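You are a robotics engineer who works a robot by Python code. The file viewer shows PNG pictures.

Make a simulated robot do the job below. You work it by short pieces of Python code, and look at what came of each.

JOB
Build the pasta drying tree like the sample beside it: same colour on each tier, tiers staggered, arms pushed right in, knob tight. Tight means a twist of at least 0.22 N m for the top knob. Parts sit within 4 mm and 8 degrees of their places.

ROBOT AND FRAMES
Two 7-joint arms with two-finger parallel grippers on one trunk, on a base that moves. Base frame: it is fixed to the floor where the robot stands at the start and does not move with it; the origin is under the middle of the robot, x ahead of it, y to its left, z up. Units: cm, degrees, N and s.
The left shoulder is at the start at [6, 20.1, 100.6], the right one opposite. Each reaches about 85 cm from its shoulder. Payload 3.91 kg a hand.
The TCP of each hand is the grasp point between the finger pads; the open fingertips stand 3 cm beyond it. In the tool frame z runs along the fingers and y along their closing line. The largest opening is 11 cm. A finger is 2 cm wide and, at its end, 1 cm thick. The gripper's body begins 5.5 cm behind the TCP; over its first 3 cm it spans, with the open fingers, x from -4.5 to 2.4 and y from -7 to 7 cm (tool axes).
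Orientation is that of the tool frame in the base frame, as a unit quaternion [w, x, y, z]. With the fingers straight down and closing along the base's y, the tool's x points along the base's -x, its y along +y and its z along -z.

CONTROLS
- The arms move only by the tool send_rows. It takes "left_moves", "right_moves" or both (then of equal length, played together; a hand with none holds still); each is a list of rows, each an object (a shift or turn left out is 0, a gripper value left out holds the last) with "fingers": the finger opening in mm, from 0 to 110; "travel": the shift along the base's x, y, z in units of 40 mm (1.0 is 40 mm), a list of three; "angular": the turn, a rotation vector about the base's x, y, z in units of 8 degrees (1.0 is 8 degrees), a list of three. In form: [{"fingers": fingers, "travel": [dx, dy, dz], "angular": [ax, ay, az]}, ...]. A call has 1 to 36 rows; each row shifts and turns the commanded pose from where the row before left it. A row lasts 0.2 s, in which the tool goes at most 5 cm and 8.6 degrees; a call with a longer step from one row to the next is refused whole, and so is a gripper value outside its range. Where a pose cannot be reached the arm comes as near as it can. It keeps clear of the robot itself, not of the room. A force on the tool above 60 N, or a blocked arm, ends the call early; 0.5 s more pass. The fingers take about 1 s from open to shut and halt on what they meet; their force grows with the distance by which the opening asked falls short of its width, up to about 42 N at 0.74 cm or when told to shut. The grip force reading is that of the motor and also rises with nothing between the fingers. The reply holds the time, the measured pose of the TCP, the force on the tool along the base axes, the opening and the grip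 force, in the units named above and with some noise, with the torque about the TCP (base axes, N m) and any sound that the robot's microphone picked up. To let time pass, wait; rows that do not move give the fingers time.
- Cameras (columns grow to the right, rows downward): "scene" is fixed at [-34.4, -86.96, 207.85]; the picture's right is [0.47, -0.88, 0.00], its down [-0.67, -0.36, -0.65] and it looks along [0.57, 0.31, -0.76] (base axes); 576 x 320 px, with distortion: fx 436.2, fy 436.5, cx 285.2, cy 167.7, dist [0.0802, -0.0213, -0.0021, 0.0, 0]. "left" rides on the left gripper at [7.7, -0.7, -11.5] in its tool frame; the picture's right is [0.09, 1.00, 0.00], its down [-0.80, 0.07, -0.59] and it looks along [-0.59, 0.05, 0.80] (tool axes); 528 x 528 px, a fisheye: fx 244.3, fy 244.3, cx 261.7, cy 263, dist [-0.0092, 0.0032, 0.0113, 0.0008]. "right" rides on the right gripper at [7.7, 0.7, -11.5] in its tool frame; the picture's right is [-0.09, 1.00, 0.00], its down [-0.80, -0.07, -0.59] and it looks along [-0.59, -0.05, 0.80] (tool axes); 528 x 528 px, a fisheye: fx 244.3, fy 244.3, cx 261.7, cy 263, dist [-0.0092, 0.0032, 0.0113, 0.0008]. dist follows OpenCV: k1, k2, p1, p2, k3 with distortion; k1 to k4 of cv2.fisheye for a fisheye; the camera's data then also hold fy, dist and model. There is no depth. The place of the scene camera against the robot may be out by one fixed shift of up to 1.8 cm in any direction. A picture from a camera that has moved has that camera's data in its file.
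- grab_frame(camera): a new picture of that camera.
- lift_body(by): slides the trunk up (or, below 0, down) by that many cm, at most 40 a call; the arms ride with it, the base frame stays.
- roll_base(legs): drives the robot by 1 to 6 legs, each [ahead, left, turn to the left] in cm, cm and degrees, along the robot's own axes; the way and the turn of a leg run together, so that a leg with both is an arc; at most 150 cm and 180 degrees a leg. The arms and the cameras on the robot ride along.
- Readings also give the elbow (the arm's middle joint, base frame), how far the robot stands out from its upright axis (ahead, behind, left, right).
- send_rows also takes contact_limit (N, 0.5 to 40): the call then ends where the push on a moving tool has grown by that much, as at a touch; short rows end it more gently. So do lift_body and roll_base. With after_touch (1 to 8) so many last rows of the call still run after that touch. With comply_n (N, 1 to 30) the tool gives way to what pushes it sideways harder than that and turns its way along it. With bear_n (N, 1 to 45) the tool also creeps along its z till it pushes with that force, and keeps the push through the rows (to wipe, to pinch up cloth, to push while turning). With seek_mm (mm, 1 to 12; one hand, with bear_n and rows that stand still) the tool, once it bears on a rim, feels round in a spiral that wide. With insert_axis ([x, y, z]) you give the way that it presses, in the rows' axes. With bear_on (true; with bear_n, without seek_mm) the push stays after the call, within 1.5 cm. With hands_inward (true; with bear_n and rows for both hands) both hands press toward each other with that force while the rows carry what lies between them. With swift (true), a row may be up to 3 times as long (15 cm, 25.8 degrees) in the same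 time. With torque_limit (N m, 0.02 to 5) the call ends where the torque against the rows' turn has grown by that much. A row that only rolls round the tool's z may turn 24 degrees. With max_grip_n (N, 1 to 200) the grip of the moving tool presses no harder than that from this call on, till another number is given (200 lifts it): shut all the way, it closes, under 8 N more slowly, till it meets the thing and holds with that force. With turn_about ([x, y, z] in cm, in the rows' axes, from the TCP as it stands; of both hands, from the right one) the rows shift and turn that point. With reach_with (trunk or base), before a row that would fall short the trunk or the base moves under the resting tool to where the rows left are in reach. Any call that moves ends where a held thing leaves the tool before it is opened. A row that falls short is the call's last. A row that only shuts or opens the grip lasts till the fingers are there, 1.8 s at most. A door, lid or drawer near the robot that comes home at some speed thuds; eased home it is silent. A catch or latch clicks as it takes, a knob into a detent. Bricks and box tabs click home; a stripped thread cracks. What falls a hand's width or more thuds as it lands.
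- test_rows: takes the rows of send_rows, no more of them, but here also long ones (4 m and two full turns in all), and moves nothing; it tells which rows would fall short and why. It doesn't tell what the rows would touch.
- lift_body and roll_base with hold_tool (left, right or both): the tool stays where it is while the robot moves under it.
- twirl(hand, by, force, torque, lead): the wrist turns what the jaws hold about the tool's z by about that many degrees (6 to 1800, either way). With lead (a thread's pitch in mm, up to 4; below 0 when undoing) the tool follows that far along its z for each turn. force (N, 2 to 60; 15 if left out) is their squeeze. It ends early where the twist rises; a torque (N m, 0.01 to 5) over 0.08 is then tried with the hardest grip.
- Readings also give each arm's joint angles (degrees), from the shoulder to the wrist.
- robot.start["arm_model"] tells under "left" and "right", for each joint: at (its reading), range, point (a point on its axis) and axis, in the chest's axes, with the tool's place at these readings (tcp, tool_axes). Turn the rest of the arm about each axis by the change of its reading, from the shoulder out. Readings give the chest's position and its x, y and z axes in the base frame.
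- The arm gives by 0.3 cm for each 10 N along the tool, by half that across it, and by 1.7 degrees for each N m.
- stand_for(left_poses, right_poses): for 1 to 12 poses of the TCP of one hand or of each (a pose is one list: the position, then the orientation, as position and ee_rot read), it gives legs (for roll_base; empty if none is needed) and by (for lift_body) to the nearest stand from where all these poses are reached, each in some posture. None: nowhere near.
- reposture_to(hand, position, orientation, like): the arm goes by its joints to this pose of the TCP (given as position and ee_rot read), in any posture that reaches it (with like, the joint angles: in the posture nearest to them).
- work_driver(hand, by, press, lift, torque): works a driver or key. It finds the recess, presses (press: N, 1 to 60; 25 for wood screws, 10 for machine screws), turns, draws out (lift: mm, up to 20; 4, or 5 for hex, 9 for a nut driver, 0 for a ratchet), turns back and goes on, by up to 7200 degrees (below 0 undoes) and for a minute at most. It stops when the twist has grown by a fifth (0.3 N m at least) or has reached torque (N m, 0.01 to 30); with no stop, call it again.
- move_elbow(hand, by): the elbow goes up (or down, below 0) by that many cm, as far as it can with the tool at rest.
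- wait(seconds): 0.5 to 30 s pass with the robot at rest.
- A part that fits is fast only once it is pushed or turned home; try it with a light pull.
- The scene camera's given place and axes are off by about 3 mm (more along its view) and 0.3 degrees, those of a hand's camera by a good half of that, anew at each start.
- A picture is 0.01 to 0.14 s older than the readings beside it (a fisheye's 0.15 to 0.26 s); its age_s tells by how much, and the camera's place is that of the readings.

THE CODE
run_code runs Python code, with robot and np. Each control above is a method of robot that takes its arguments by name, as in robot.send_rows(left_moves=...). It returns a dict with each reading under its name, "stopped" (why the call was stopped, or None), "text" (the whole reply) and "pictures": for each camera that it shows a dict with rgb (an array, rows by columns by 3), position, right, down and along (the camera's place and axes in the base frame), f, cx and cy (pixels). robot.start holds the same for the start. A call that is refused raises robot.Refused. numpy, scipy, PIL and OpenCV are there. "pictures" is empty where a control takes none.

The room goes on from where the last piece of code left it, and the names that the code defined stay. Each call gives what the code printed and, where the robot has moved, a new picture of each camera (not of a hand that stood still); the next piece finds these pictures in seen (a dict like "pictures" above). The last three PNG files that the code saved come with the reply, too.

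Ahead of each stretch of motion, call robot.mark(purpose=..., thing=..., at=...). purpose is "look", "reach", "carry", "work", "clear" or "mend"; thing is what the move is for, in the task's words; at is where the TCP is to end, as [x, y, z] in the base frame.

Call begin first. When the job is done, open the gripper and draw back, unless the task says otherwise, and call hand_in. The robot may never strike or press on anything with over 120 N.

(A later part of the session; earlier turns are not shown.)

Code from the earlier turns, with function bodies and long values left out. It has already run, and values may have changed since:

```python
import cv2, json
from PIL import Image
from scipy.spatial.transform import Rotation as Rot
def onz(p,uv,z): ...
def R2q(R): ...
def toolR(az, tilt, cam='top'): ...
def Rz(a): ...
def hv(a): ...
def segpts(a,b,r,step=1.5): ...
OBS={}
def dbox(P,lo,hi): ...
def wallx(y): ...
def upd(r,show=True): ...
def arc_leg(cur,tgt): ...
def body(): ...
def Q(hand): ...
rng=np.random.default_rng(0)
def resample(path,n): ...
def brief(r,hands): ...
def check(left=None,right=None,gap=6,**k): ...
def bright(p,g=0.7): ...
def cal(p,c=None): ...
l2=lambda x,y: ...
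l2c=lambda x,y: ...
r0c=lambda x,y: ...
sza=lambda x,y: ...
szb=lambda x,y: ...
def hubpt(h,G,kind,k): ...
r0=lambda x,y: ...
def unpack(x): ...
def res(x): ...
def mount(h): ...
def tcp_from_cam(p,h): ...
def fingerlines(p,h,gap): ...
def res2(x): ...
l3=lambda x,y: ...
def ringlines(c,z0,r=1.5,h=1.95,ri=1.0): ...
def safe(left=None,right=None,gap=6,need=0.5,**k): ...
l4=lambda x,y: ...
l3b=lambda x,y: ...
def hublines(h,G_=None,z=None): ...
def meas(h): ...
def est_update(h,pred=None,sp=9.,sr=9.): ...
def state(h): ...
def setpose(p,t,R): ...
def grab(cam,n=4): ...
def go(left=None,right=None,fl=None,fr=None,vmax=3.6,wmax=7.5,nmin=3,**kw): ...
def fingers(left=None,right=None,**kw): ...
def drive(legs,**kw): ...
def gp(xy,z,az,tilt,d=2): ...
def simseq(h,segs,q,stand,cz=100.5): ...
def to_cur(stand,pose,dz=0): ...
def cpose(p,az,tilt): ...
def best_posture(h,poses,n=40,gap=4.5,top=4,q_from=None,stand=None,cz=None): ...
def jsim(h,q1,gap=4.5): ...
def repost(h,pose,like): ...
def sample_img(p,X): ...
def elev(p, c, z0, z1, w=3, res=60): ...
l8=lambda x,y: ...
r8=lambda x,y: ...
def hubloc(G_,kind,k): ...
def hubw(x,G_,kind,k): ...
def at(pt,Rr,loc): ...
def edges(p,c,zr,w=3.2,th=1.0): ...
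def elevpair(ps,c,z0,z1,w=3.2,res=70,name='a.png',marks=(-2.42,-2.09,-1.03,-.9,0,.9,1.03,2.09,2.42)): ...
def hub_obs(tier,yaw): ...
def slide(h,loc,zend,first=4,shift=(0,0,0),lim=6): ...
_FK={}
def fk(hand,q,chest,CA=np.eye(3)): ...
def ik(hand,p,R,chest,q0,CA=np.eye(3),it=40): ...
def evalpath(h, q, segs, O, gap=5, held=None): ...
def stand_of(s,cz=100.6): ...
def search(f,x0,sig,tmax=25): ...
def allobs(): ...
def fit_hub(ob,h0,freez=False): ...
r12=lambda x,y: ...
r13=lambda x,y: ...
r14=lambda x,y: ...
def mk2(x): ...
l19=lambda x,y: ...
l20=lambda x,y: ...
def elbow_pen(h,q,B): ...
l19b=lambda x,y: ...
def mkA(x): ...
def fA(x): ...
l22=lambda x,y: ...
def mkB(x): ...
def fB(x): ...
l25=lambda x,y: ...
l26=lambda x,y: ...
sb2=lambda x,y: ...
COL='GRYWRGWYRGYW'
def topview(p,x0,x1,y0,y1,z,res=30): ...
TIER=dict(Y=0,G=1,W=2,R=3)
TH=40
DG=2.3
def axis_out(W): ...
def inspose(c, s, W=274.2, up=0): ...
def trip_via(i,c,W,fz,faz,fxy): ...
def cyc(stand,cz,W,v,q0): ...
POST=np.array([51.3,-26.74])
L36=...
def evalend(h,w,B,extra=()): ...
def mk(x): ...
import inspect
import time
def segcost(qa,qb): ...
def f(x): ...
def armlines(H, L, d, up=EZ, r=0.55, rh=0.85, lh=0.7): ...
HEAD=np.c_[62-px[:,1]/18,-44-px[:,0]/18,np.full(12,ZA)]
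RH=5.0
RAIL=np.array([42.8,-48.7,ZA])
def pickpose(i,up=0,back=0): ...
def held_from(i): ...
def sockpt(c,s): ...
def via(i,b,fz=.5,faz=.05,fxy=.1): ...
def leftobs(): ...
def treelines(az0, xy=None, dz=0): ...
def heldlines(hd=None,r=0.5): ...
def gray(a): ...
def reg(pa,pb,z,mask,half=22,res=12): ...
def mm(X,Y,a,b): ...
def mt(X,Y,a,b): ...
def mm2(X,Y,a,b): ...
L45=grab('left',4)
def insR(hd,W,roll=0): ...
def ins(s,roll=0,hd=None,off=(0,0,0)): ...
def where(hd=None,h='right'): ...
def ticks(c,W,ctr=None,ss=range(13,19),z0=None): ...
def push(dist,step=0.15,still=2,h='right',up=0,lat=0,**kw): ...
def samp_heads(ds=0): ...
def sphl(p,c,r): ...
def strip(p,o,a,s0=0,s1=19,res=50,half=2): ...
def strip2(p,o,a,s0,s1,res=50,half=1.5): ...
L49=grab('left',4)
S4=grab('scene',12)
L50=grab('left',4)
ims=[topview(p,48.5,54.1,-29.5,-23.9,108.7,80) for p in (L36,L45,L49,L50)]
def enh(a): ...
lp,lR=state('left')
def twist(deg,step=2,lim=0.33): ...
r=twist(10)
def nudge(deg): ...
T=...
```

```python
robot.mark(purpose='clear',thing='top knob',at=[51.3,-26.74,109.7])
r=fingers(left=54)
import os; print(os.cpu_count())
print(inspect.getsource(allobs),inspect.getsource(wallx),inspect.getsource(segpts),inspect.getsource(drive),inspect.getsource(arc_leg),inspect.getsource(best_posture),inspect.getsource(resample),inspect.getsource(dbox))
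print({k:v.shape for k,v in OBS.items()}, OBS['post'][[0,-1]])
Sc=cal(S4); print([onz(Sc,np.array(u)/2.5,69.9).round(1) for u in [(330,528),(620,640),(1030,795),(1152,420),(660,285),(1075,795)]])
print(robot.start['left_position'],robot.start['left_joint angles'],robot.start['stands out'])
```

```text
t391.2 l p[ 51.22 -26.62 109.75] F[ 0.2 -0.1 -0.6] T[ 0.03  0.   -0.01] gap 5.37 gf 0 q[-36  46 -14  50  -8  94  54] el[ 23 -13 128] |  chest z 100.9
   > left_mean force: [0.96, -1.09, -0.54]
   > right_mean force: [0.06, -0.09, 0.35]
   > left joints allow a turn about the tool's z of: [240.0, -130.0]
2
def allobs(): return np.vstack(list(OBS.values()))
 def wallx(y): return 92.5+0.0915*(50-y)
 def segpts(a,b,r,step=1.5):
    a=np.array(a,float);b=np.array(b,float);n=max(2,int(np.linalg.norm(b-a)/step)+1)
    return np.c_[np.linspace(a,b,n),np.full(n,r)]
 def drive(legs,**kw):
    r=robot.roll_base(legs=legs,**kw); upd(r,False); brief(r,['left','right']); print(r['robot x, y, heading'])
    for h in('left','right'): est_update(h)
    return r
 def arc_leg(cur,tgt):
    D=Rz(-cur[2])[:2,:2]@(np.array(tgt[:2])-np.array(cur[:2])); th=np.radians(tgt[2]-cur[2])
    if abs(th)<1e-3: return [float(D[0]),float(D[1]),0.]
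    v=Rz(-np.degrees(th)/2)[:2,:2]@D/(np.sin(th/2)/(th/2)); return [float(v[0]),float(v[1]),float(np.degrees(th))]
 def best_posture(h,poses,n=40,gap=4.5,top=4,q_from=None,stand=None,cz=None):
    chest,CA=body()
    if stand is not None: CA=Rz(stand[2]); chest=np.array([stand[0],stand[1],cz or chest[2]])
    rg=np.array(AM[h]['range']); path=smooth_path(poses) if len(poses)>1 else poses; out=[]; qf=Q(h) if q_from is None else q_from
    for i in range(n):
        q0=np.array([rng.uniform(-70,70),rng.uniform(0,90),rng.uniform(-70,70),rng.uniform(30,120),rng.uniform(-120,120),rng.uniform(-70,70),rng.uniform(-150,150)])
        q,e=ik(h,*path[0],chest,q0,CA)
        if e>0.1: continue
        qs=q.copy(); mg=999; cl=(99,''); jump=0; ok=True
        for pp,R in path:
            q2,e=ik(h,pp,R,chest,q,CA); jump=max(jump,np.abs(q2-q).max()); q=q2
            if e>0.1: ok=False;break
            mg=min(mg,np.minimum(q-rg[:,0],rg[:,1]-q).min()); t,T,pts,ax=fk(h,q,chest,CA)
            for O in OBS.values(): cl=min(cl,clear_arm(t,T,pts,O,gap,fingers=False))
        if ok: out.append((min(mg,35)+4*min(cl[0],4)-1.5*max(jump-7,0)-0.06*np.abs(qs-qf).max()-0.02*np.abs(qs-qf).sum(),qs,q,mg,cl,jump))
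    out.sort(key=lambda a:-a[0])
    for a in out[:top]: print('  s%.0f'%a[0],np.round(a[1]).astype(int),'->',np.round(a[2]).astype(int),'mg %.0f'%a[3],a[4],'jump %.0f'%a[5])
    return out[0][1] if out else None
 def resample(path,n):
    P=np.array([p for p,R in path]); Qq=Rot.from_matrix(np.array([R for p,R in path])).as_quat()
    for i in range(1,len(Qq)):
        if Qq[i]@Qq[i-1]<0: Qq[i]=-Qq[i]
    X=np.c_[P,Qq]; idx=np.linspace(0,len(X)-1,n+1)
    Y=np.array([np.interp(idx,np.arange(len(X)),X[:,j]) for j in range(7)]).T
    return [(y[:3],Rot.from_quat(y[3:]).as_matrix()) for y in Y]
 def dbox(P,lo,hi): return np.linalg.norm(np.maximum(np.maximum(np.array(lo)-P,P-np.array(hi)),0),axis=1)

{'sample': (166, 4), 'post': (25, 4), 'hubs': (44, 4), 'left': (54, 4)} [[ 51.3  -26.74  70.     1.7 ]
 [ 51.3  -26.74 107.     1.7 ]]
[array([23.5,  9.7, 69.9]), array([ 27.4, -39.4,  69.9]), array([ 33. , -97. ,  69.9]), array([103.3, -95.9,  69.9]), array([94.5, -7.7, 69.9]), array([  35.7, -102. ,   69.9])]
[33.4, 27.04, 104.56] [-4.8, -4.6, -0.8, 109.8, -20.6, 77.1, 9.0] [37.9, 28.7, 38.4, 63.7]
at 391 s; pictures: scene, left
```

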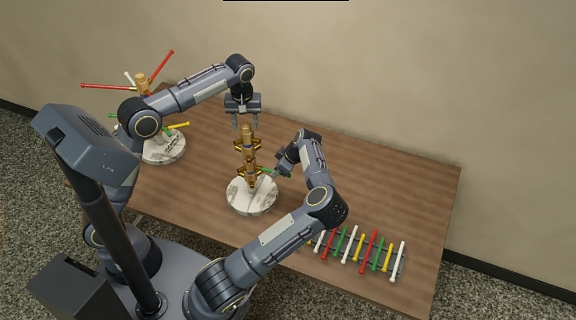

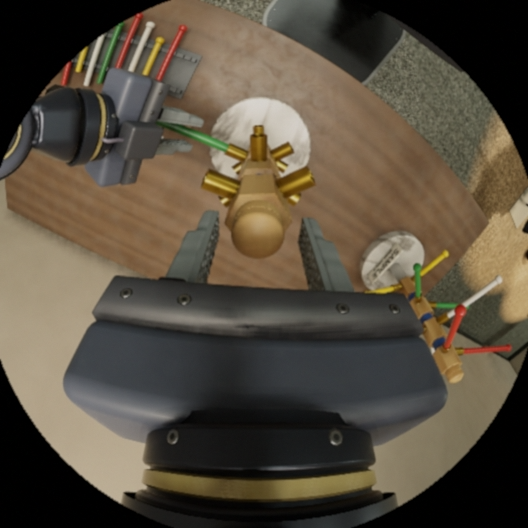

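```python
from scipy.interpolate import BSpline
def bfk(h,q,chest,CA):
    P,A_,K,K2,at_,tcp,T0,_=_FK[h]; N=len(q); th=np.radians(q-at_)
    Ri=np.eye(3)+np.sin(th)[...,None,None]*K+(1-np.cos(th))[...,None,None]*K2
    R=np.broadcast_to(CA,(N,3,3)); t=np.broadcast_to(chest,(N,3)); pts=np.empty((N,7,3)); axs=np.empty((N,7,3))
    for i in range(7):
        pts[:,i]=R@P[i]+t; axs[:,i]=R@A_[i]; R=R@Ri[:,i]; t=pts[:,i]-R@P[i]
    return R@tcp+t,R@T0,pts,axs
def bik(h,p,R,q,chest,CA,it=3):
    rg=_FK[h][7]
    for k in range(it+1):
        t,T,pts,ax=bfk(h,q,chest,CA); E=R@T.transpose(0,2,1)
        e=np.c_[p-t,10*np.stack([E[:,2,1]-E[:,1,2],E[:,0,2]-E[:,2,0],E[:,1,0]-E[:,0,1]],1)]
        if k==it: break
        J=np.concatenate([np.cross(ax,t[:,None]-pts),20*ax],2)
        dq=np.degrees((J@np.linalg.solve(J.transpose(0,2,1)@J+4*np.eye(6),e[...,None]))[...,0]); dq*=np.minimum(1,15/np.maximum(np.abs(dq).max(1),1e-9))[:,None]
        q=np.clip(q+dq,rg[:,0]+2,rg[:,1]-2)
    return q,np.linalg.norm(e,axis=1),t,T,pts
R0T=toolR(0,TH,'under')
def x2pose(X):
    X=np.asarray(X,float); R=Rot.from_euler('ZYX',X[...,3:].reshape(-1,3),degrees=True).as_matrix().reshape(X.shape[:-1]+(3,3))@R0T
    return X[...,:3]-R[...,2]*DG,R
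def pose2x(p,R,yaw=0):
    e=Rot.from_matrix(R@R0T.T).as_euler('ZYX',degrees=True); e[0]=yaw+(e[0]-yaw+180)%360-180; return np.r_[p+R[:,2]*DG,e]
def basis(n,m):
    k=np.r_[[0]*3,np.arange(n-2),[n-3]*3].astype(float); return BSpline(k,np.eye(n),3)(np.linspace(0,n-3,m))
f32=np.float32
def bseg(O,a,b):
    d=b-a; V=O[None,:,:3]-a[:,None]; Vd=(V@d[...,None])[...,0]; dd=(d*d).sum(1)[:,None]; t=np.clip(Vd/dd,0,1)
    return (np.sqrt(np.maximum((V*V).sum(2)-2*t*Vd+t*t*dd,0))-O[:,3]).min(1)
def bclear(t,T,pts,O,Ob,gap,held=None,Oh=None):
    t=t.astype(f32);T=T.astype(f32);pts=pts.astype(f32); OO=np.vstack([O,Ob]).astype(f32); O=O.astype(f32)
    L=(OO[None,:,:3]-t[:,None])@T; r=OO[:,3]
    def bx(lo,hi):
        lo=np.array(lo,f32);hi=np.array(hi,f32); D=np.maximum(np.abs(L-(lo+hi)/2)-(hi-lo)/2,0); return (np.sqrt(np.einsum('nmk,nmk->nm',D,D))-r).min(1)
    c=[bseg(O,pts[:,1],pts[:,3])-6.3,bseg(OO,pts[:,3],pts[:,5])-5.5,bseg(OO,pts[:,5],t-T[...,2]*14)-5.2,bx([-4.5,-7.3,-12],[2.6,7.3,-5.5]),bx([2,-2.7,-16],[10.5,2.7,-10]),bx([-1,-gap/2-1.6,-6],[1,gap/2+1.6,3])]
    if held is not None: c.append(bseg(OO,t+T@held[0].astype(f32),t+T@held[1].astype(f32))-0.6)
    return np.stack(c,1)
CN=['up','fore','wr','body','cam','fing','held']
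DONE=[('G',274.2)]
SEND={'Y':13.5,'G':16.0,'W':18.5,'R':21.0}
def tree_obs(done):
    o=[segpts([*POST,73],[*POST,106.6],2.5,2.6)]
    for c,t in TIER.items():
        for k in range(3): o.append(np.r_[np.r_[POST,80.6+7*t]+axis_out((94.2 if t%2==0 else 34.2)+120*k)*4.1,1.15][None])
    for c,W in done: b0=np.r_[POST,80.6+7*TIER[c]]; o.append(segpts(b0+axis_out(W)*6.3,b0+axis_out(W)*SEND[c],1.0,2.0))
    return np.vstack(o)
SO=np.vstack([segpts(o+a*max(5,s-9),o+a*s,1.2,2.9) for o,a,s in samp_heads() if (o+a*s)[1]<22]+[segpts([55.45,20.55,75],[55.45,20.55,107],4,6)]); print(SO.shape)
def body_obs(st):
    L=np.array([[4.5,y,z,9] for y in(-6,6) for z in(-16,-6,3)]+[[-2,y,52,12] for y in(-3,3)]+[[6,20.1,0,9]],float)
    L[:,:3]=L[:,:3]@Rz(st[2]).T+[st[0],st[1],st[3]]; return L
def stB(st): return np.array([st[0],st[1],st[3]],float),Rz(st[2])
def brun(X,q0,st,O,gap,held=None,every=2,h='right',it=3):
    # X: N x S x 6 path samples
    N,Sn,_=X.shape; p,R=x2pose(X); chest,CA=stB(st); rg=_FK[h][7]; Ob=body_obs(st)
    q=np.broadcast_to(q0,(N,7)).copy(); Qs=[];Es=[];Cs=[]
    for i in range(Sn):
        q,e,t,T,pts=bik(h,p[:,i],R[:,i],q,chest,CA,it); Qs.append(q); Es.append(e)
        if i%every==0 or i==Sn-1: Cs.append(bclear(t,T,pts,O,Ob,gap,held))
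    Qs=np.stack(Qs,1); dq=np.abs(np.diff(Qs,axis=1)); dp=np.linalg.norm(np.diff(p,axis=1),axis=2)
    da=np.degrees(np.arccos(np.clip((np.einsum('nsij,nsij->ns',R[:,1:],R[:,:-1])-1)/2,-1,1)))
    rows=np.maximum(dp/3.8,da/7.8)
    return dict(Q=Qs,e=np.stack(Es,1).max(1),C=np.stack(Cs,1),rows=rows.sum(1),len=dp.sum(1),ang=da.sum(1),trav=dq.sum((1,2)),jump=(dq.max(2)/np.maximum(rows,0.3)).max(1),mg=np.minimum(Qs-rg[:,0],rg[:,1]-Qs).min(1),p=p,R=R)
def cma(f,x0,sig,tmax=20,lam=64):
    n=len(x0); sig=np.array(sig,float); m=np.zeros(n); s=1.; mu=lam//2; w=np.log(mu+.5)-np.log(np.arange(1,mu+1)); w/=w.sum(); me=1/(w@w)
    cc=(4+me/n)/(n+4+2*me/n); cs=(me+2)/(n+me+5); c1=2/((n+1.3)**2+me); cm=min(1-c1,2*(me-2+1/me)/((n+2)**2+me)); ds=1+2*max(0,np.sqrt((me-1)/(n+1))-1)+cs
    C=np.eye(n); pc=np.zeros(n); ps=np.zeros(n); chi=np.sqrt(n)*(1-1/(4*n)); best=(1e18,None); t0=time.time(); g=0
    while time.time()-t0<tmax and s*np.sqrt(np.diag(C).max())>0.03:
        D,Bm=np.linalg.eigh(C); D=np.sqrt(np.maximum(D,1e-12)); Z=rng.standard_normal((lam,n)); Z[0]*=0.01; Y=(Z*D)@Bm.T; X=m+s*Y
        c=f(x0+X*sig); o=np.argsort(c); g+=1
        if c[o[0]]<best[0]: best=(c[o[0]],x0+X[o[0]]*sig)
        y=w@Y[o[:mu]]; m=m+s*y; ps=(1-cs)*ps+np.sqrt(cs*(2-cs)*me)*(Bm@(w@Z[o[:mu]])); pc=(1-cc)*pc+np.sqrt(cc*(2-cc)*me)*y
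        C=(1-c1-cm)*C+c1*np.outer(pc,pc)+cm*(Y[o[:mu]].T*w)@Y[o[:mu]]; s*=np.exp(cs/ds*(np.linalg.norm(ps)/chi-1))
    return best[1],best[0],g
# rack model
LH={'Y':10.9,'G':13.4,'W':15.9,'R':18.4}
HEAD[:,2]=72.0; HEADC=HEAD+hv(RH)*0.1; TIP=np.array([HEADC[i]+hv(RH)*LH[COL[i]] for i in range(12)]); OVI=(TIP-RAIL)@hv(RH)-2.6; print(OVI.round(1))
def xpick(i,up=0,back=0): return np.r_[TIP[i]-hv(RH)*(OVI[i]+back)+[0,0,up+0.1],RH,0,0]
def xins(c,W,s,ov,yaw,roll=0): return np.r_[np.r_[POST,80.6+7*TIER[c]]+axis_out(W)*(s+ov),yaw,10,roll]
print(x2pose(xins('G',274.2,2.4,8.0,94.2)),state('right'))
# static reach test
QN=np.array([-7,54,-20,126,-5,-40,-6.])
def static(st,c,W,ov,done,rolls=(-40,-20,0,20,40)):
    out=[]; chest,CA=stB(st); O=np.vstack([tree_obs(done),SO]); rg=_FK['right'][7]
    for roll in rolls:
        N=60; q=np.c_[rng.uniform(-50,70,N),rng.uniform(10,90,N),rng.uniform(-50,80,N),rng.uniform(30,120,N),rng.uniform(-80,80,N),rng.uniform(-60,90,N),rng.uniform(-160,160,N)]
        p,R=x2pose(np.tile(xins(c,W,9,ov,W-180,roll),(N,1))); q=bik('right',p,R,q,chest,CA,30)[0]
        X=np.tile(np.array([xins(c,W,s,ov,W-180,roll) for s in(9,6,2.4)]),(N,1,1)); r=brun(X,q,st,O,2.6,None,1,it=5)
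        Tt=bfk('right',r['Q'][:,-1],chest,CA); cl=r['C'][:,:,:5].min((1,2)); sc=np.minimum(r['mg'].min(1),35)+8*np.minimum(cl,3)-100*(r['e']>0.2)-50*(r['Q'][:,0,1]<0)-50*(np.abs(r['Q'][:,0,4])>100)
        k=sc.argmax(); out.append((round(sc[k]),roll,round(r['mg'][k].min()),round(float(cl[k]),1),np.round(r['Q'][k,-1]).astype(int).tolist()))
    return sorted(out,key=lambda a:-a[0]+abs(a[1])*.05)
SEQ=[('Y',214.2),('Y',334.2),('Y',94.2),('G',34.2),('G',154.2),('W',94.2),('W',334.2),('W',214.2),('R',34.2),('R',154.2),('R',274.2)]
OVC={'Y':6.7,'G':7.9,'W':9.2,'R':10.5}
for st in [(10,-25,0,112),(12,-15,0,112)]:
    print(st)
    for k,(c,W) in enumerate(SEQ): print(c,W,static(st,c,W,OVC[c],DONE+SEQ[:k])[:2])
```

```text
(32, 4)
[ 7.9 10.5  6.7  9.2 10.5  7.9  9.1  6.6 10.4  8.   6.6  9.1]
(array([ 52.13, -38.1 ,  91.4 ]), array([[ 0.06, -1.  , -0.04],
       [-0.86, -0.07,  0.5 ],
       [-0.5 ,  0.  , -0.87]])) (array([ 52.13, -38.15,  91.69]), array([[ 0.06, -1.  , -0.04],
       [-0.86, -0.08,  0.5 ],
       [-0.5 ,  0.01, -0.86]]))
(10, -25, 0, 112)
Y 214.2 [(39, 40, 15, 3.6, [42, 62, 26, 129, -45, -5, -1]), (28, 20, 6, 2.7, [20, 56, 15, 136, -5, -25, -37])]
Y 334.2 [(53, 0, 29, 3.4, [-2, 73, 7, 63, -10, 72, -138]), (53, -20, 32, 2.7, [29, 84, 56, 72, -52, 73, -131])]
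Y 94.2 [(35, 40, 28, 0.8, [-39, 85, 19, 88, 95, -80, 38]), (25, -20, 22, 0.4, [-50, 89, -20, 57, -6, 81, 124])]
G 34.2 [(-96, 40, 2, 0.2, [-35, 94, 6, 32, -46, 109, -149]), (-107, 20, 2, -1.1, [-30, 87, 9, 38, -37, 102, -160])]
G 154.2 [(36, -40, 32, 0.4, [-52, 72, 8, 96, -51, 80, 106]), (27, -20, 44, -1.0, [-57, 62, 2, 108, -54, 59, 120])]
W 94.2 [(22, 20, 31, -1.2, [-86, 80, -54, 81, 11, 65, 137]), (15, 0, 25, -1.2, [-68, 73, -35, 70, -1, 79, 131])]
W 334.2 [(49, -20, 25, 8.7, [14, 60, 35, 69, -18, 77, -142]), (48, -40, 24, 8.6, [36, 78, 75, 75, -46, 80, -139])]
W 214.2 [(29, 40, 5, 7.9, [73, 67, 83, 140, -76, 42, 43]), (-74, 0, 2, 5.4, [43, 98, 101, 148, 71, -110, -120])]
R 34.2 [(-74, 0, 2, 5.1, [-32, 89, 84, 4, 76, -113, -5]), (-74, -20, 2, 5.2, [-29, 88, 97, 4, 78, -113, -15])]
R 154.2 [(6, 0, 35, -3.6, [-46, 36, 25, 117, -56, 69, 130]), (-3, -20, 38, -4.7, [-75, 44, -12, 106, -32, 71, 98])]
R 274.2 [(59, 0, 46, 11.7, [9, 21, 9, 106, 8, 56, -100]), (58, -20, 34, 11.7, [66, 57, 94, 118, -61, 60, -54])]
(12, -15, 0, 112)
Y 214.2 [(45, 40, 21, 3.6, [85, 72, 56, 127, -69, 31, 0]), (31, 20, 10, 2.7, [45, 48, 16, 137, -33, -12, -30])]
Y 334.2 [(53, 0, 29, 3.4, [19, 69, 26, 72, -32, 74, -134]), (49, -40, 25, 3.6, [-7, 74, -44, 78, 60, 81, 138])]
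Y 94.2 [(41, 40, 39, 0.8, [-39, 77, 8, 109, 92, -69, 51]), (38, -20, 37, 0.4, [-42, 77, -15, 82, -19, 67, 128])]
G 34.2 [(38, 0, 14, 6.1, [-45, 83, -57, 64, 28, 87, 149]), (38, 40, 14, 4.6, [-37, 78, -14, 64, -33, 88, -149])]
G 154.2 [(11, -40, 35, -2.9, [-50, 64, 3, 117, -56, 67, 113]), (0, -20, 23, -2.9, [-41, 56, 11, 128, -72, 60, 136])]
W 94.2 [(25, 0, 38, -1.2, [-68, 61, -35, 93, -9, 65, 131]), (25, 20, 38, -1.2, [-90, 73, -59, 103, 12, 51, 129])]
W 334.2 [(44, -20, 20, 8.7, [31, 57, 46, 74, -27, 83, -145]), (41, -40, 17, 8.6, [49, 77, 80, 76, -47, 88, -145])]
W 214.2 [(38, 40, 14, 8.6, [98, 69, 93, 136, -56, 55, 12]), (29, 20, 5, 8.7, [96, 40, 89, 144, -56, 32, 7])]
R 34.2 [(-74, 0, 2, 6.1, [-32, 63, -17, 51, -9, 105, 170]), (-74, -20, 2, 3.0, [-24, 66, -15, 44, 2, 111, 156])]
R 154.2 [(-19, -40, 34, -6.6, [-79, 42, -21, 117, -32, 75, 85]), (-31, -20, 27, -7.2, [-32, 34, 35, 125, -53, 83, 119])]
R 274.2 [(59, 0, 40, 11.7, [-7, 19, -30, 104, 19, 66, -125]), (59, -20, 37, 11.7, [62, 14, 45, 115, 8, 47, -128])]
at 391 s; pictures: none, as the robot has not moved
```

```python
def setTH(t):
    global TH,R0T
    TH=t; R0T=toolR(0,TH,'under')
def body_obs(st,h='right'):
    L=np.array([[4.5,y,z,9] for y in(-6,6) for z in(-16,-6,3)]+[[-2,y,52,12] for y in(-3,3)]+[[6,20.1 if h=='right' else -20.1,0,9]],float)
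    L[:,:3]=L[:,:3]@Rz(st[2]).T+[st[0],st[1],st[3]]; return L
src=inspect.getsource(brun).replace('body_obs(st)','body_obs(st,h)'); exec(src)
print(_FK['left'][7].tolist(),[_FK['left'][4],_FK['right'][4]])
def static(h,st,xs,done,N=50):
    chest,CA=stB(st); O=np.vstack([tree_obs(done),SO]); rg=_FK[h][7]; sg=1 if h=='right' else -1
    q=np.c_[sg*rng.uniform(-50,70,N),rng.uniform(10,90,N),sg*rng.uniform(-50,80,N),rng.uniform(30,120,N),rng.uniform(-80,80,N),rng.uniform(-60,90,N),rng.uniform(-160,160,N)]
    p,R=x2pose(np.tile(xs[0],(N,1))); q=bik(h,p,R,q,chest,CA,25)[0]
    r=brun(np.tile(np.array(xs),(N,1,1)),q,st,O,2.6,None,1,h=h,it=5)
    cc=r['C'][:,:,:5].min(1); cl=cc.min(1); sc=np.minimum(r['mg'].min(1),35)+8*np.minimum(cl,3)-100*(r['e']>0.2)-50*(r['Q'][:,0,1]<0)-50*(np.abs(r['Q'][:,0,4])>90)
    k=sc.argmax(); return round(sc[k]),round(r['mg'][k].min()),round(float(cl[k]),1),CN[cc[k].argmin()],np.round(r['Q'][k,-1]).astype(int).tolist()
JOB=[('left',2,94.2),('left',5,34.2),('left',3,94.2),('left',1,34.2),('right',7,334.2),('right',10,214.2),('right',9,154.2),('right',6,334.2),('right',11,214.2),('right',8,154.2),('right',4,274.2)]
def report(st,th,jobs=range(11),rolls=(-35,-15,0,15,35)):
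    setTH(th); print('stand',st,'TH',th)
    for k in jobs:
        h,i,W=JOB[k]; c=COL[i]; done=DONE+[(COL[j[1]],j[2]) for j in JOB[:k]]
        a=[(static(h,st,[xins(c,W,s,OVI[i],W-180,ro) for s in(7.5,5,2.4)],done),ro) for ro in rolls]; a.sort(key=lambda v:-v[0][0]+.05*abs(v[1]))
        print(' ',h[0],c,W,a[0],'| pick',static(h,st,[xpick(i,6),xpick(i)],done))
report((6,-43,0,108),40); report((6,-43,0,108),28)
```

```text
[[-129.0, 129.0], [-84.0, 118.0], [-147.0, 147.0], [2.0, 152.0], [-164.0, 164.0], [-115.0, 115.0], [-172.0, 172.0]] [array([ -4.79,  -4.6 ,  -0.81, 109.8 , -20.6 ,  77.1 ,   9.04]), array([ 42.5 ,  -2.49, -22.48,  95.67,  -9.94,  68.57, -62.94])]
stand (6, -43, 0, 108) TH 40
  l Y 94.2 ((48, 34, 1.8, 'cam', [66, 49, 41, 118, -18, 6, -130]), 35) | pick (56, 32, 5.7, 'fore', [-56, 86, -4, 97, 78, -42, -23])
  l G 34.2 ((43, 19, 5.8, 'body', [28, 61, 35, 61, -24, 85, -146]), 15) | pick (49, 25, 4.5, 'fore', [-60, 93, -1, 75, -81, 46, 134])
  l W 94.2 ((25, 42, -1.2, 'cam', [67, 44, 70, 97, -33, 67, -77]), 0) | pick (54, 30, 6.8, 'fore', [-53, 88, 2, 90, 82, -47, -31])
  l R 34.2 ((30, 6, 10.4, 'body', [23, 49, 23, 52, 3, 95, -165]), 35) | pick (57, 33, 6.5, 'fore', [-50, 85, 0, 103, 69, -48, -18])
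  r Y 334.2 ((50, 26, 3.5, 'body', [7, 89, 52, 56, -36, 63, -139]), -35) | pick (44, 20, 18.7, 'fore', [83, 79, 47, 126, 13, -45, -105])
  r Y 214.2 ((50, 28, 2.7, 'fore', [-57, 64, -7, 114, 73, -28, -66]), -15) | pick (55, 31, 27.0, 'fore', [69, 57, 24, 115, -20, -23, -53])
  r G 154.2 ((56, 35, 2.6, 'fore', [-64, 76, 2, 66, -41, 76, 104]), -15) | pick (51, 27, 24.2, 'fore', [70, 60, 28, 119, -9, -29, -66])
  r W 334.2 ((53, 29, 8.5, 'body', [0, 74, 48, 51, -22, 74, -138]), -35) | pick (41, 17, 16.1, 'fore', [87, 92, 54, 128, 15, -55, -118])
  r W 214.2 ((47, 23, 3.2, 'cam', [-20, 41, 38, 120, -83, 43, 82]), 0) | pick (59, 36, 28.4, 'fore', [48, 53, -5, 110, -52, -32, -7])
  r R 154.2 ((58, 38, 2.9, 'cam', [-80, 58, -17, 73, -24, 73, 101]), 0) | pick (47, 23, 21.3, 'fore', [87, 77, 50, 123, 18, -39, -111])
  r R 274.2 ((59, 58, 11.6, 'body', [-2, 37, 30, 91, -9, 54, -62]), 0) | pick (38, 14, 11.4, 'fore', [76, 98, 49, 131, 9, -68, -108])
stand (6, -43, 0, 108) TH 28
  l Y 94.2 ((58, 57, 2.9, 'body', [6, 48, -16, 91, 10, 53, -104]), -15) | pick (59, 35, 8.3, 'body', [-36, 83, 13, 96, 79, -47, -43])
  l G 34.2 ((56, 32, 3.9, 'body', [37, 59, 52, 74, -43, 75, -133]), 15) | pick (51, 27, 10.0, 'fore', [-46, 91, 15, 73, -83, 50, 120])
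  l W 94.2 ((41, 38, 0.7, 'cam', [17, 31, 5, 88, -6, 73, -90]), -15) | pick (58, 34, 8.9, 'fore', [-51, 84, 0, 89, -83, 36, 131])
  l R 34.2 ((46, 22, 8.6, 'fore', [44, 53, 68, 67, -31, 83, -145]), 35) | pick (59, 38, 7.1, 'body', [-41, 80, 4, 102, 77, -40, -35])
  r Y 334.2 ((43, 36, 1.0, 'body', [-12, 78, 23, 56, -22, 59, -125]), -15) | pick (48, 24, 20.1, 'cam', [71, 70, 46, 123, 36, -45, -108])
  r Y 214.2 ((57, 37, 2.8, 'body', [-54, 63, -5, 105, -66, 29, 72]), -15) | pick (59, 35, 27.1, 'fore', [40, 50, -3, 113, -33, -17, -18])
  r G 154.2 ((59, 51, 3.0, 'body', [-54, 67, 10, 79, -44, 60, 114]), 0) | pick (55, 31, 25.4, 'fore', [33, 51, -7, 117, -26, -22, -19])
  r W 334.2 ((59, 37, 6.6, 'body', [10, 80, 74, 65, -59, 70, -117]), -35) | pick (45, 21, 17.5, 'cam', [81, 92, 62, 125, 36, -66, -128])
  r W 214.2 ((56, 32, 5.0, 'cam', [-11, 50, 51, 111, -71, 59, 66]), 0) | pick (59, 40, 28.9, 'fore', [55, 50, 10, 108, -20, -9, -40])
  r R 154.2 ((59, 41, 4.3, 'cam', [-83, 59, -33, 71, 0, 71, 84]), 0) | pick (51, 27, 22.8, 'cam', [80, 74, 54, 120, 43, -45, -124])
  r R 274.2 ((59, 50, 9.9, 'body', [-52, 41, -37, 86, 24, 63, -84]), 0) | pick (43, 19, 12.8, 'cam', [69, 94, 56, 128, 30, -73, -112])
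at 391 s; pictures: none, as the robot has not moved
```

```python
def armobs(h,q,st):
    t,T,pts,_=fk(h,q,*stB(st)); o=[segpts(pts[1],pts[3],6.3,6),segpts(pts[3],pts[5],5.5,6),segpts(pts[5],t-T[:,2]*14,5.2,6),np.array([np.r_[t+T@v,r] for v,r in(([8,0,-12],3.8),([-1,4,-8],5),([-1,-4,-8],5),([0,0,-3],3.5),([0,0,1],3))])]
    return np.vstack(o)
def heldpts(i):
    d=R0T.T@np.array([1.,0,0]); g=np.array([0,0,DG]); return g+d*OVI[i],g+d*(OVI[i]-LH[COL[i]]-0.3)
LOWP=np.array([[0,0,3.6],[10.5,2.7,-10],[10.5,-2.7,-10],[2.6,7.3,-5.5],[2.6,-7.3,-5.5],[-4.5,7.3,-5.5],[-4.5,-7.3,-5.5]])
def xup(x,d,out=0):
    R=Rot.from_euler('ZYX',x[3:],degrees=True).as_matrix(); return np.r_[x[:3]+R[:,2]*d-R[:,0]*out,x[3:]]
def tripcost(r,held,zmask,need=3.0,mgn=25):
    P=LOWP if held is None else np.vstack([LOWP,held[0]+[0,0,0.6],held[1]+[0,0,0.6]])
    z=(r['p'][:,:,None,2]+r['R'][:,:,2,:]@P.T).min(2)
    c=0.5*r['rows']+0.06*r['len']+0.01*r['ang']+0.012*r['trav']+0.6*np.maximum(0,mgn-r['mg']).sum(1)+2*np.maximum(0,10-r['mg']).sum(1)+1.0*np.maximum(0,r['jump']-11)+15*np.maximum(0,r['e']-0.05)
    nd=np.full(r['C'].shape[2],need); nd[5:]=2.2
    H=np.maximum(0,nd-r['C']); c+=1.5*H.sum((1,2))+2*(H.max(1)**2).sum(1)+3*(np.maximum(0,76-z)*zmask).sum(1)
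    return c
def info(r,k=0):
    cc=r['C'][k].min(0); return 'rows %.0f len %.0f ang %.0f mg %.0f(j%d) jump %.0f e %.2f cl %s q %s'%(r['rows'][k],r['len'][k],r['ang'][k],r['mg'][k].min(),r['mg'][k].argmin()+1,r['jump'][k],r['e'][k],{CN[j]:round(float(v),1) for j,v in enumerate(cc) if v<4},np.round(r['Q'][k,-1]).astype(int).tolist())
SIGV=[4,4,4,15,8,12]
def fwd_ctrl(V,x0,c,W,ov,yaw,send=6.3):
    N=len(V); nv=(V.shape[1]-1)//6; e=np.array([xins(c,W,s,ov,yaw) for s in(send+2.2,send)]); E=np.tile(e,(N,1,1)); E[:,:,5]=V[:,-1:]
    A=np.tile(np.array([x0,x0+[0,0,3,0,0,0],x0+[0,0,7,0,0,0]]),(N,1,1))
    return np.concatenate([A,V[:,:-1].reshape(N,nv,6),E],1)
def plan_fwd(h,i,W,yaw,q0,st,done,other,V0,tmax=15,x0=None,sg=1,rollpen=0.05):
    c=COL[i]; x0=xpick(i) if x0 is None else x0; O=np.vstack([tree_obs(done),SO,other]); held=heldpts(i); nv=(len(V0)-1)//6; n=nv+5; M=6*(n-3)+1; Bs=basis(n,M); zm=np.r_[np.zeros(5),np.ones(M-5)]
    def run(V):
        X=Bs@fwd_ctrl(V,x0,c,W,OVI[i],yaw); r=brun(X,q0,st,O,1.1,held,2,h)
        e=np.tile(np.array([xins(c,W,s,OVI[i],yaw) for s in(2.4,)]),(len(V),1,1)); e[:,:,5]=V[:,-1:]
        r2=brun(e,r['Q'][:,-1],st,O,2.6,None,1,h,4); r['C'][:,-1,5:]=9; r['C'][:,-1,:5]=np.minimum(r['C'][:,-1,:5],r2['C'][:,0,:5]); r['mg']=np.minimum(r['mg'],r2['mg']); r['e']=np.maximum(r['e'],r2['e']); r['qin']=r2['Q'][:,-1]; return r
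    V,cst,g=cma(lambda V:tripcost(run(V),held,zm)+rollpen*np.abs(V[:,-1]),np.array(V0,float),sg*np.r_[SIGV*nv,12],tmax,48)
    r=run(V[None]); print(' F',h[0],c,W,'g%d c%.0f roll %.0f'%(g,cst,V[-1]),info(r)); return V,r['qin'][0]
def ret_ctrl(V,xa,xb,a_kind='sock',b_kind='pick'):
    N=len(V); A=[xa,xup(xa,2.5,1),xup(xa,5,2.5)] if a_kind=='sock' else [xa,xa+[0,0,3,0,0,0],xa+[0,0,6,0,0,0]]
    E=[xb+np.r_[-hv(RH)*1.5+[0,0,7],0,0,0],xb+np.r_[-hv(RH)*.5+[0,0,3],0,0,0],xb] if b_kind=='pick' else [xb]
    return np.concatenate([np.tile(np.array(A),(N,1,1)),V.reshape(N,-1,6),np.tile(np.array(E),(N,1,1))],1)
def plan_ret(h,xa,xb,q0,st,done,other,V0,tmax=12,qref=None,sg=1,a_kind='sock',b_kind='pick',wq=0.1,gap=2.6):
    O=np.vstack([tree_obs(done),SO,other]); nv=len(V0)//6; n=nv+(6 if b_kind=='pick' else 4); M=6*(n-3)+1; Bs=basis(n,M); zm=np.r_[np.ones(M-5),np.zeros(5)]
    def run(V):
        r=brun(Bs@ret_ctrl(V,xa,xb,a_kind,b_kind),q0,st,O,gap,None,2,h); r['C'][:,:2,5]=9; return r
    def f(V):
        r=run(V); c=tripcost(r,None,zm); q=r['Q'][:,-1]
        return c+(0 if qref is None else wq*np.abs(q-qref).sum(1))+0.5*np.maximum(0,np.abs(q[:,4])-100)
    V,cst,g=cma(f,np.array(V0,float),sg*np.array(SIGV*nv),tmax,48)
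    r=run(V[None]); print(' R',h[0],'g%d c%.0f'%(g,cst),info(r)); return V,r['Q'][0,-1]
ST0=(-2.53,-28.04,0,100.9); ST=(6,-42,0,100.9); SH=np.r_[np.array(ST[:2])-ST0[:2],0,0,0,0]
setTH(30)
xr=pose2x(*state('right'),94); xl=pose2x(*state('left'),30); print(xr,xl)
XPR=np.array([42,-96,90,-10,10,0.])
Vr,qpark=plan_ret('right',xr,XPR-SH,Q('right'),ST0,DONE,armobs('left',Q('left'),ST0),np.r_[(xr+XPR-SH)/2+[0,0,5,0,0,0]],8,None,1,'sock','free')
OR=armobs('right',qpark,ST); print(np.round(fk('right',qpark,*stB(ST))[2]))
xb=xpick(2,12,2)-SH
Vl,ql=plan_ret('left',xl,xb,Q('left'),ST0,DONE,armobs('right',qpark,ST0),np.r_[44,-30,108,20,15,0,36,-38,98,10,5,0],12,None,1,'up','free'); print(Vl.round(),np.round(fk('left',ql,*stB(ST))[2]))
```

```text
[ 52.03 -37.    89.7   94.47  -0.19   0.35] [ 51.26 -26.67 107.46  28.22  30.13  -0.08]
 R r g38 c15 rows 15 len 55 ang 105 mg 47(j6) jump 6 e 0.00 cl {'body': 3.8, 'fing': 2.2} q [75, 12, 28, 102, -9, 37, -36]
[[ 12. -57.  86.]
 [ 12. -62. 101.]
 [ 12. -67. 110.]
 [ 14. -80. 130.]
 [ 20. -85. 124.]
 [ 34. -95. 111.]
 [ 37. -95. 105.]]
 R l g86 c20 rows 12 len 45 ang 48 mg 14(j6) jump 11 e 0.00 cl {'fing': 1.9} q [-73, 57, -20, 103, -40, 33, 97]
[ 41. -38. 113.  26.  -5. -13.  35. -41.  82.   4.   2.   2.] [[ 12. -27.  86.]
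 [ 12. -22. 101.]
 [ 14. -28. 109.]
 [ 20. -41. 128.]
 [ 24. -46. 120.]
 [ 33. -56. 104.]
 [ 36. -56.  98.]]
at 391 s; pictures: none, as the robot has not moved
```

```python
PL={}
def around(az,r,z,yaw=None,pitch=10,roll=0): return np.r_[POST+hv(az)[:2]*r,z,az-180 if yaw is None else yaw,pitch,roll]
def descend(h,q,xa,xb,st):
    X=np.linspace(xa,xb,8)[None]; r=brun(X,q,st,np.vstack([tree_obs(DONE)]),2.6,None,2,h); print('  D',info(r)); return r['Q'][0,-1]
setTH(30); done=list(DONE)
q=descend('left',ql,xpick(2,12,2),xpick(2),ST); qref=q.copy()
V0=np.r_[38,-45,92,0,10,0, 33,-24,95,-35,10,0, 44,-10,90,-75,10,0, 0]
V,qi=plan_fwd('left',2,94.2,-85.8,q,ST,done,OR,V0,22); PL['F0']=V; print(V.round())
done.append(('Y',94.2)); xa=xins('Y',94.2,2.4,OVI[2],-85.8,V[-1])
V,q=plan_ret('left',xa,xpick(5),qi,ST,done,OR,V[:-1].reshape(-1,6)[::-1].ravel(),18); PL['R0']=V; print(V.round())
```

```text
D rows 3 len 12 ang 0 mg 41(j2) jump 7 e 0.00 cl {'fore': 2.2} q [-73, 77, -26, 99, -43, 17, 108]
Traceback (most recent call last):
  File "code152", line 29, in plan_fwd
    V,cst,g=cma(lambda V:tripcost(run(V),held,zm)+rollpen*np.abs(V[:,-1]),np.array(V0,float),sg*np.r_[SIGV*nv,12],tmax,48)
            ~~~^^^^^^^^^^^^^^^^^^^^^^^^^^^^^^^^^^^^^^^^^^^^^^^^^^^^^^^^^^^^^^^^^^^^^^^^^^^^^^^^^^^^^^^^^^^^^^^^^^^^^^^^^^^
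  File "code150", line 70, in cma
    c=f(x0+X*sig); o=np.argsort(c); g+=1
  File "code152", line 29, in <lambda>
    V,cst,g=cma(lambda V:tripcost(run(V),held,zm)+rollpen*np.abs(V[:,-1]),np.array(V0,float),sg*np.r_[SIGV*nv,12],tmax,48)
                                  ~~~^^^
  File "code152", line 28, in run
    r2=brun(e,r['Q'][:,-1],st,O,2.6,None,1,h,4); r['C'][:,-1,5:]=9; r['C'][:,-1,:5]=np.minimum(r['C'][:,-1,:5],r2['C'][:,0,:5]); r['mg']=np.minimum(r['mg'],r2['mg']); r['e']=np.maximum(r['e'],r2['e']); r['qin']=r2['Q'][:,-1]; return r
ValueError: zero-size array to reduction operation maximum which has no identity
at 391 s; pictures: none, as the robot has not moved
```

```python
V0=np.r_[36,-48,95,0,10,0, 34,-22,100,-45,10,0, 56,-8,100,-110,10,0, 0]
V,qi=plan_fwd('left',5,34.2,-145.8,q,ST,done,OR,V0,25); PL['F1']=V; print(V.round())
done.append(('G',34.2)); xa=xins('G',34.2,2.4,OVI[5],-145.8,V[-1])
V,q=plan_ret('left',xa,xpick(3),qi,ST,done,OR,V[:-1].reshape(-1,6)[::-1].ravel(),20); PL['R1']=V; print(V.round())
```

```text
Traceback (most recent call last):
  File "code152", line 29, in plan_fwd
    V,cst,g=cma(lambda V:tripcost(run(V),held,zm)+rollpen*np.abs(V[:,-1]),np.array(V0,float),sg*np.r_[SIGV*nv,12],tmax,48)
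            ~~~^^^^^^^^^^^^^^^^^^^^^^^^^^^^^^^^^^^^^^^^^^^^^^^^^^^^^^^^^^^^^^^^^^^^^^^^^^^^^^^^^^^^^^^^^^^^^^^^^^^^^^^^^^^
  File "code150", line 70, in cma
    c=f(x0+X*sig); o=np.argsort(c); g+=1
  File "code152", line 29, in <lambda>
    V,cst,g=cma(lambda V:tripcost(run(V),held,zm)+rollpen*np.abs(V[:,-1]),np.array(V0,float),sg*np.r_[SIGV*nv,12],tmax,48)
                                  ~~~^^^
  File "code152", line 28, in run
    r2=brun(e,r['Q'][:,-1],st,O,2.6,None,1,h,4); r['C'][:,-1,5:]=9; r['C'][:,-1,:5]=np.minimum(r['C'][:,-1,:5],r2['C'][:,0,:5]); r['mg']=np.minimum(r['mg'],r2['mg']); r['e']=np.maximum(r['e'],r2['e']); r['qin']=r2['Q'][:,-1]; return r
ValueError: zero-size array to reduction operation maximum which has no identity
at 391 s; pictures: none, as the robot has not moved
```

```python
exec(inspect.getsource(plan_fwd).replace('for s in(2.4,)','for s in(4.5,2.4)').replace("r2['C'][:,0,:5]","r2['C'][:,-1,:5]"))
done=list(DONE); q=qref.copy()
V0=np.r_[38,-45,92,0,10,0, 33,-24,95,-35,10,0, 44,-10,90,-75,10,0, 0]
V,qi=plan_fwd('left',2,94.2,-85.8,q,ST,done,OR,V0,22); PL['F0']=V; print(V.round())
done.append(('Y',94.2)); xa=xins('Y',94.2,2.4,OVI[2],-85.8,V[-1])
V,q=plan_ret('left',xa,xpick(5),qi,ST,done,OR,V[:-1].reshape(-1,6)[::-1].ravel(),18); PL['R0']=V; print(V.round())
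```

```text
F l Y 94.2 g95 c27 roll -21 rows 20 len 76 ang 114 mg 33(j6) jump 11 e 0.00 cl {'fore': 2.2, 'body': 3.0, 'cam': 3.0, 'held': 2.2} q [12, 41, -9, 85, 3, 71, -97]
[ 45. -41.  97. -21.  22.  17.  35. -28. 105. -46.  32. -10.  33. -22.  98. -58.  39. -33. -21.]
 R l g107 c25 rows 22 len 84 ang 112 mg 35(j2) jump 11 e 0.00 cl {'fore': 3.0, 'body': 2.7, 'cam': 3.1, 'fing': 2.1} q [-69, 83, -16, 76, -38, 35, 100]
[ 43. -20. 107. -60.  17.  -9.  39. -37. 104. -62.  27.  -0.  48. -44.  94. -33.  26.  26.]
at 391 s; pictures: none, as the robot has not moved
```

```python
def tripcost(r,held,zmask,need=4.0,mgn=25):
    P=LOWP if held is None else np.vstack([LOWP,held[0]+[0,0,0.6],held[1]+[0,0,0.6]])
    z=(r['p'][:,:,None,2]+r['R'][:,:,2,:]@P.T).min(2)
    c=0.5*r['rows']+0.06*r['len']+0.04*r['ang']+0.012*r['trav']+0.6*np.maximum(0,mgn-r['mg']).sum(1)+2*np.maximum(0,10-r['mg']).sum(1)+1.0*np.maximum(0,r['jump']-11)+15*np.maximum(0,r['e']-0.05)
    c+=0.04*(np.diff(r['p'],2,axis=1)**2).sum((1,2))*4
    n=r['C'].shape[1]; nd=np.full(n,need); nd[[0,-1]]=2.2; nd[[1,-2]]=2.6; nd[[2,-3]]=3.2
    H=np.maximum(0,nd[:,None]-r['C']); c+=1.5*H.sum((1,2))+2*(H.max(1)**2).sum(1)+3*(np.maximum(0,76.5-z)*zmask).sum(1)
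    return c
done=list(DONE); q=qref.copy()
V,qi=plan_fwd('left',2,94.2,-85.8,q,ST,done,OR,PL['F0'],15,sg=.6); PL['F0']=V; print(V.round())
done.append(('Y',94.2)); xa=xins('Y',94.2,2.4,OVI[2],-85.8,V[-1])
V,q=plan_ret('left',xa,xpick(5),qi,ST,done,OR,PL['R0'],12,sg=.6); PL['R0']=V; print(V.round())
V0=np.r_[44,-46,100,-20,10,0, 42,-26,116,-60,10,0, 58,-10,104,-115,10,0, 0]
V,qi=plan_fwd('left',5,34.2,-145.8,q,ST,done,OR,V0,22); PL['F1']=V; print(V.round())
```

```text
F l Y 94.2 g276 c29 roll -10 rows 19 len 73 ang 108 mg 36(j4) jump 12 e 0.00 cl {'fore': 2.2, 'wr': 3.3, 'body': 3.4, 'cam': 3.2, 'held': 2.6} q [15, 35, -5, 94, 1, 58, -101]
[ 42. -45.  89. -13.  21.   7.  36. -31. 102. -47.  32.  -1.  33. -18.  99. -61.  40. -19. -10.]
 R l g147 c33 rows 23 len 88 ang 119 mg 25(j6) jump 11 e 0.00 cl {'fore': 2.5, 'body': 2.9, 'cam': 3.7, 'fing': 2.7} q [-71, 83, -18, 76, -34, 34, 98]
[ 41. -18. 115. -60.  53.   7.  42. -37.  98. -46.  17.  13.  44. -50.  90. -26.  25.   9.]
 F l G 34.2 g125 c30 roll 11 rows 22 len 68 ang 159 mg 25(j6) jump 12 e 0.00 cl {'fore': 2.5, 'held': 2.6} q [24, 55, 40, 56, -31, 89, -138]
[  57.  -60.   86.  -50.   22.   10.   68.  -44.   96.  -82.   20.   14.   70.  -31.   93. -107.   25.    5.   11.]
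at 391 s; pictures: none, as the robot has not moved
```

```python
done.append(('G',34.2)); xa=xins('G',34.2,2.4,OVI[5],-145.8,V[-1])
V,q=plan_ret('left',xa,xpick(3),qi,ST,done,OR,V[:-1].reshape(-1,6)[::-1].ravel(),15); PL['R1']=V; print(V.round())
V0=PL['F0']+np.r_[0,0,2,0,0,0,0,0,6,0,0,0,0,0,10,0,0,0,0]
V,qi=plan_fwd('left',3,94.2,-85.8,q,ST,done,OR,V0,18); PL['F2']=V; print(V.round())
done.append(('W',94.2)); xa=xins('W',94.2,2.4,OVI[3],-85.8,V[-1])
V,q=plan_ret('left',xa,xpick(1),qi,ST,done,OR,V[:-1].reshape(-1,6)[::-1].ravel(),15); PL['R2']=V; print(V.round())
```

```text
R l g97 c34 rows 24 len 76 ang 157 mg 26(j6) jump 11 e 0.00 cl {'fore': 2.2, 'fing': 2.3} q [-73, 79, -24, 92, -37, 22, 102]
[  66.  -35.  111. -102.   18.    8.   59.  -49.  100.  -83.   13.   17.   52.  -58.   84.  -51.   19.    7.]
 F l W 94.2 g78 c37 roll -25 rows 20 len 77 ang 119 mg 18(j6) jump 11 e 0.00 cl {'fore': 2.2, 'cam': 1.1, 'held': 2.6} q [9, 31, -10, 73, 2, 96, -92]
[ 39. -46.  91. -28.  27.  12.  39. -33. 103. -53.  30.   3.  39. -10. 112. -85.  48. -14. -25.]
 R l g139 c35 rows 22 len 81 ang 118 mg 17(j6) jump 11 e 0.00 cl {'fore': 2.2, 'cam': 3.1, 'fing': 2.6} q [-73, 75, -27, 105, -55, 13, 119]
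[ 55. -26. 122. -35.  36.  24.  50. -39. 109. -33.  11.  24.  48. -45.  93. -14.   3.  20.]
at 391 s; pictures: none, as the robot has not moved
```

```python
def setOV():
    global OVI
    u=(TIP-RAIL)@hv(RH); OVI=np.array([{'Y':u[i]-2.7,'G':u[i]-3.5,'W':u[i]-4.5,'R':u[i]-4.55}[COL[i]] for i in range(12)]); print(OVI.round(1))
setOV()
q_=descend('left',qref,xpick(2),xpick(3),ST)
V,qi=plan_fwd('left',3,94.2,-85.8,q_,ST,done[:-1],OR,PL['F2'],14,sg=.7); PL['F2']=V; print(V.round())
q=descend('left',q,xpick(1),xpick(1),ST)
V0=PL['F1']+np.r_[0,8,6,0,0,0,0,0,12,0,0,0,0,0,14,0,0,0,10]
V,qi=plan_fwd('left',1,34.2,-145.8,q,ST,done,OR,V0,20); PL['F3']=V; print(V.round())
done.append(('R',34.2)); xa=xins('R',34.2,2.4,OVI[1],-145.8,V[-1])
XPL=np.array([28,2,108,-20,10,0.])
V,qlp=plan_ret('left',xa,XPL,qi,ST,done,OR,np.r_[55,-10,116,-100,10,0,40,-5,112,-50,10,0],12,None,1,'sock','free'); PL['R3']=V; print(V.round(),np.round(fk('left',qlp,*stB(ST))[2]))
```

```text
[7.  8.5 6.6 7.3 8.5 7.  7.2 6.5 8.5 7.1 6.5 7.2]
  D rows 1 len 4 ang 0 mg 40(j2) jump 5 e 0.00 cl {'fore': 2.2} q [-69, 78, -21, 90, -42, 24, 103]
 F l W 94.2 g75 c32 roll -20 rows 20 len 74 ang 121 mg 25(j6) jump 11 e 0.00 cl {'cam': 1.3, 'held': 2.6} q [9, 28, -6, 78, 1, 90, -91]
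[ 42. -48.  92. -35.  23.  12.  39. -34. 101. -56.  27.   8.  39. -13. 111. -85.  49.  -4. -20.]
  D rows 0 len 0 ang 0 mg 43(j2) jump 0 e 0.00 cl {'fore': 3.8} q [-69, 75, -27, 103, -56, 13, 116]
 F l R 34.2 g151 c37 roll 41 rows 24 len 70 ang 164 mg 22(j6) jump 12 e 0.00 cl {'fore': 3.8, 'body': 4.0, 'held': 2.6} q [39, 53, 72, 53, -28, 93, -147]
[  55.  -62.   87.  -71.   11.   11.   66.  -48.   98.  -94.   11.   32.   71.  -33.  102. -109.    7.   31.   41.]
 R l g58 c24 rows 19 len 48 ang 141 mg 25(j6) jump 8 e 0.04 cl {'fing': 2.8} q [104, -28, 24, 104, 27, 85, -103]
[ 43.   3. 121. -47.  15.   4.  34.   1. 110. -35.  11.   8.] [[ 12. -27.  86.]
 [ 12. -22. 101.]
 [ 13. -23. 111.]
 [ 16. -26. 134.]
 [ 17. -16. 133.]
 [ 21.   5. 129.]
 [ 23.   4. 123.]]
at 391 s; pictures: none, as the robot has not moved
```

```python
OL=armobs('left',qlp,ST); doneL=list(done)
q=descend('right',qpark,XPR,xpick(10,7,1.5),ST); q=descend('right',q,xpick(10,7,1.5),xpick(10),ST)
V0=np.r_[52,-72,86,40,10,0, 62,-55,90,90,10,-10, 69,-40,88,135,10,-20, -20]
V,qi=plan_fwd('right',10,334.2,154.2,q,ST,done,OL,V0,16); PL['F4']=V; print(V.round())
done.append(('Y',334.2)); xa=xins('Y',334.2,2.4,OVI[10],154.2,V[-1])
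V,q=plan_ret('right',xa,xpick(7),qi,ST,done,OL,V[:-1].reshape(-1,6)[::-1].ravel(),12); PL['R4']=V; print(V.round())
V0=np.r_[43,-62,84,10,5,0, 39,-48,87,20,10,0, 0]
V,qi=plan_fwd('right',7,214.2,34.2,q,ST,done,OL,V0,10); PL['F5']=V; print(V.round())
done.append(('Y',214.2)); xa=xins('Y',214.2,2.4,OVI[7],34.2,V[-1])
V,q=plan_ret('right',xa,xpick(9),qi,ST,done,OL,V[:-1].reshape(-1,6)[::-1].ravel(),8); PL['R5']=V; print(V.round())
```

```text
D rows 5 len 18 ang 18 mg 30(j4) jump 8 e 0.01 cl {} q [59, 25, 21, 122, -19, 2, -33]
  D rows 2 len 7 ang 0 mg 30(j4) jump 7 e 0.00 cl {} q [52, 38, 11, 117, -20, -8, -35]
 F r Y 334.2 g134 c27 roll -4 rows 21 len 60 ang 151 mg 25(j6) jump 9 e 0.00 cl {'body': 1.7, 'held': 2.9} q [-15, 83, 34, 31, -33, 90, -120]
[ 57. -65.  80.  44.   4. -10.  63. -53.  85.  71.  13. -10.  66. -43.  86.  93.  17.  -6.  -4.]
 R r g76 c34 rows 22 len 75 ang 150 mg 20(j4) jump 11 e 0.00 cl {'body': 1.7, 'fing': 2.6} q [23, 40, -7, 129, -11, -24, -26]
[ 57. -44. 110.  98.  10.  -4.  57. -52.  96.  73.   3.  -3.  58. -63.  86.  41.   5.   2.]
 F r Y 214.2 g63 c16 roll -0 rows 12 len 45 ang 33 mg 21(j4) jump 10 e 0.00 cl {'body': 2.2, 'held': 2.6} q [-69, 47, -27, 119, 6, 13, 7]
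[ 49. -61.  80.  28.  11.   5.  44. -45.  83.  33.  11.   0.  -0.]
 R r g74 c23 rows 17 len 65 ang 38 mg 25(j4) jump 11 e 0.01 cl {'body': 2.2, 'fing': 2.0} q [41, 38, 4, 120, -17, -13, -31]
[ 49. -44. 101.  24.  -7.   8.  54. -61.  81.  16.   0.   2.]
at 391 s; pictures: none, as the robot has not moved
```

```python
def dry(k,i,W,yaw,V0,nxt,t1=12,t2=9):
    global q
    V,qi=plan_fwd('right',i,W,yaw,q,ST,done,OL,V0,t1); PL['F%d'%k]=V; print(V.round())
    done.append((COL[i],W)); xa=xins(COL[i],W,2.4,OVI[i],yaw,V[-1])
    if nxt is not None:
        V,q=plan_ret('right',xa,xpick(nxt),qi,ST,done,OL,V[:-1].reshape(-1,6)[::-1].ravel(),t2); PL['R%d'%k]=V; print(V.round())
dry(6,9,154.2,-25.8,np.r_[42,-60,90,0,10,0, 36,-36,95,-10,10,0, -10],6)
dry(7,6,334.2,154.2,PL['F4']+np.r_[0,5,5,0,0,0,0,0,10,0,0,0,0,0,14,0,0,0,0],11,15,12)
```

```text
F r G 154.2 g90 c23 roll -0 rows 18 len 69 ang 78 mg 28(j4) jump 11 e 0.00 cl {'fore': 2.2, 'body': 2.5, 'cam': 2.6, 'held': 2.6} q [-71, 59, -9, 79, -23, 63, 102]
[ 44. -60.  85.  12.  33.  22.  31. -37.  92. -24.  40.  -8.  -0.]
 R r g78 c28 rows 19 len 73 ang 38 mg 20(j4) jump 11 e 0.00 cl {'body': 2.5, 'fing': 2.3} q [-12, 52, -39, 129, -34, -32, 19]
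[ 41. -42. 112.  -6.   8.   6.  55. -56.  86.   3.   7.   9.]
 F r W 334.2 g101 c30 roll -19 rows 21 len 51 ang 155 mg 22(j4) jump 11 e 0.01 cl {'held': 2.6} q [-10, 70, 48, 38, -34, 90, -122]
[ 61. -57.  82.  37.   9. -15.  63. -47.  91.  63.   8. -16.  67. -38.  95.  89.  13. -16. -19.]
 R r g78 c30 rows 23 len 81 ang 152 mg 28(j6) jump 7 e 0.00 cl {'fing': 2.5} q [57, 40, 17, 110, -1, -1, -56]
[ 49. -50. 116. 107.   2. -10.  55. -59. 101.  77.  -1.  -5.  53. -72.  90.  43.  -0.   0.]
at 391 s; pictures: none, as the robot has not moved
```

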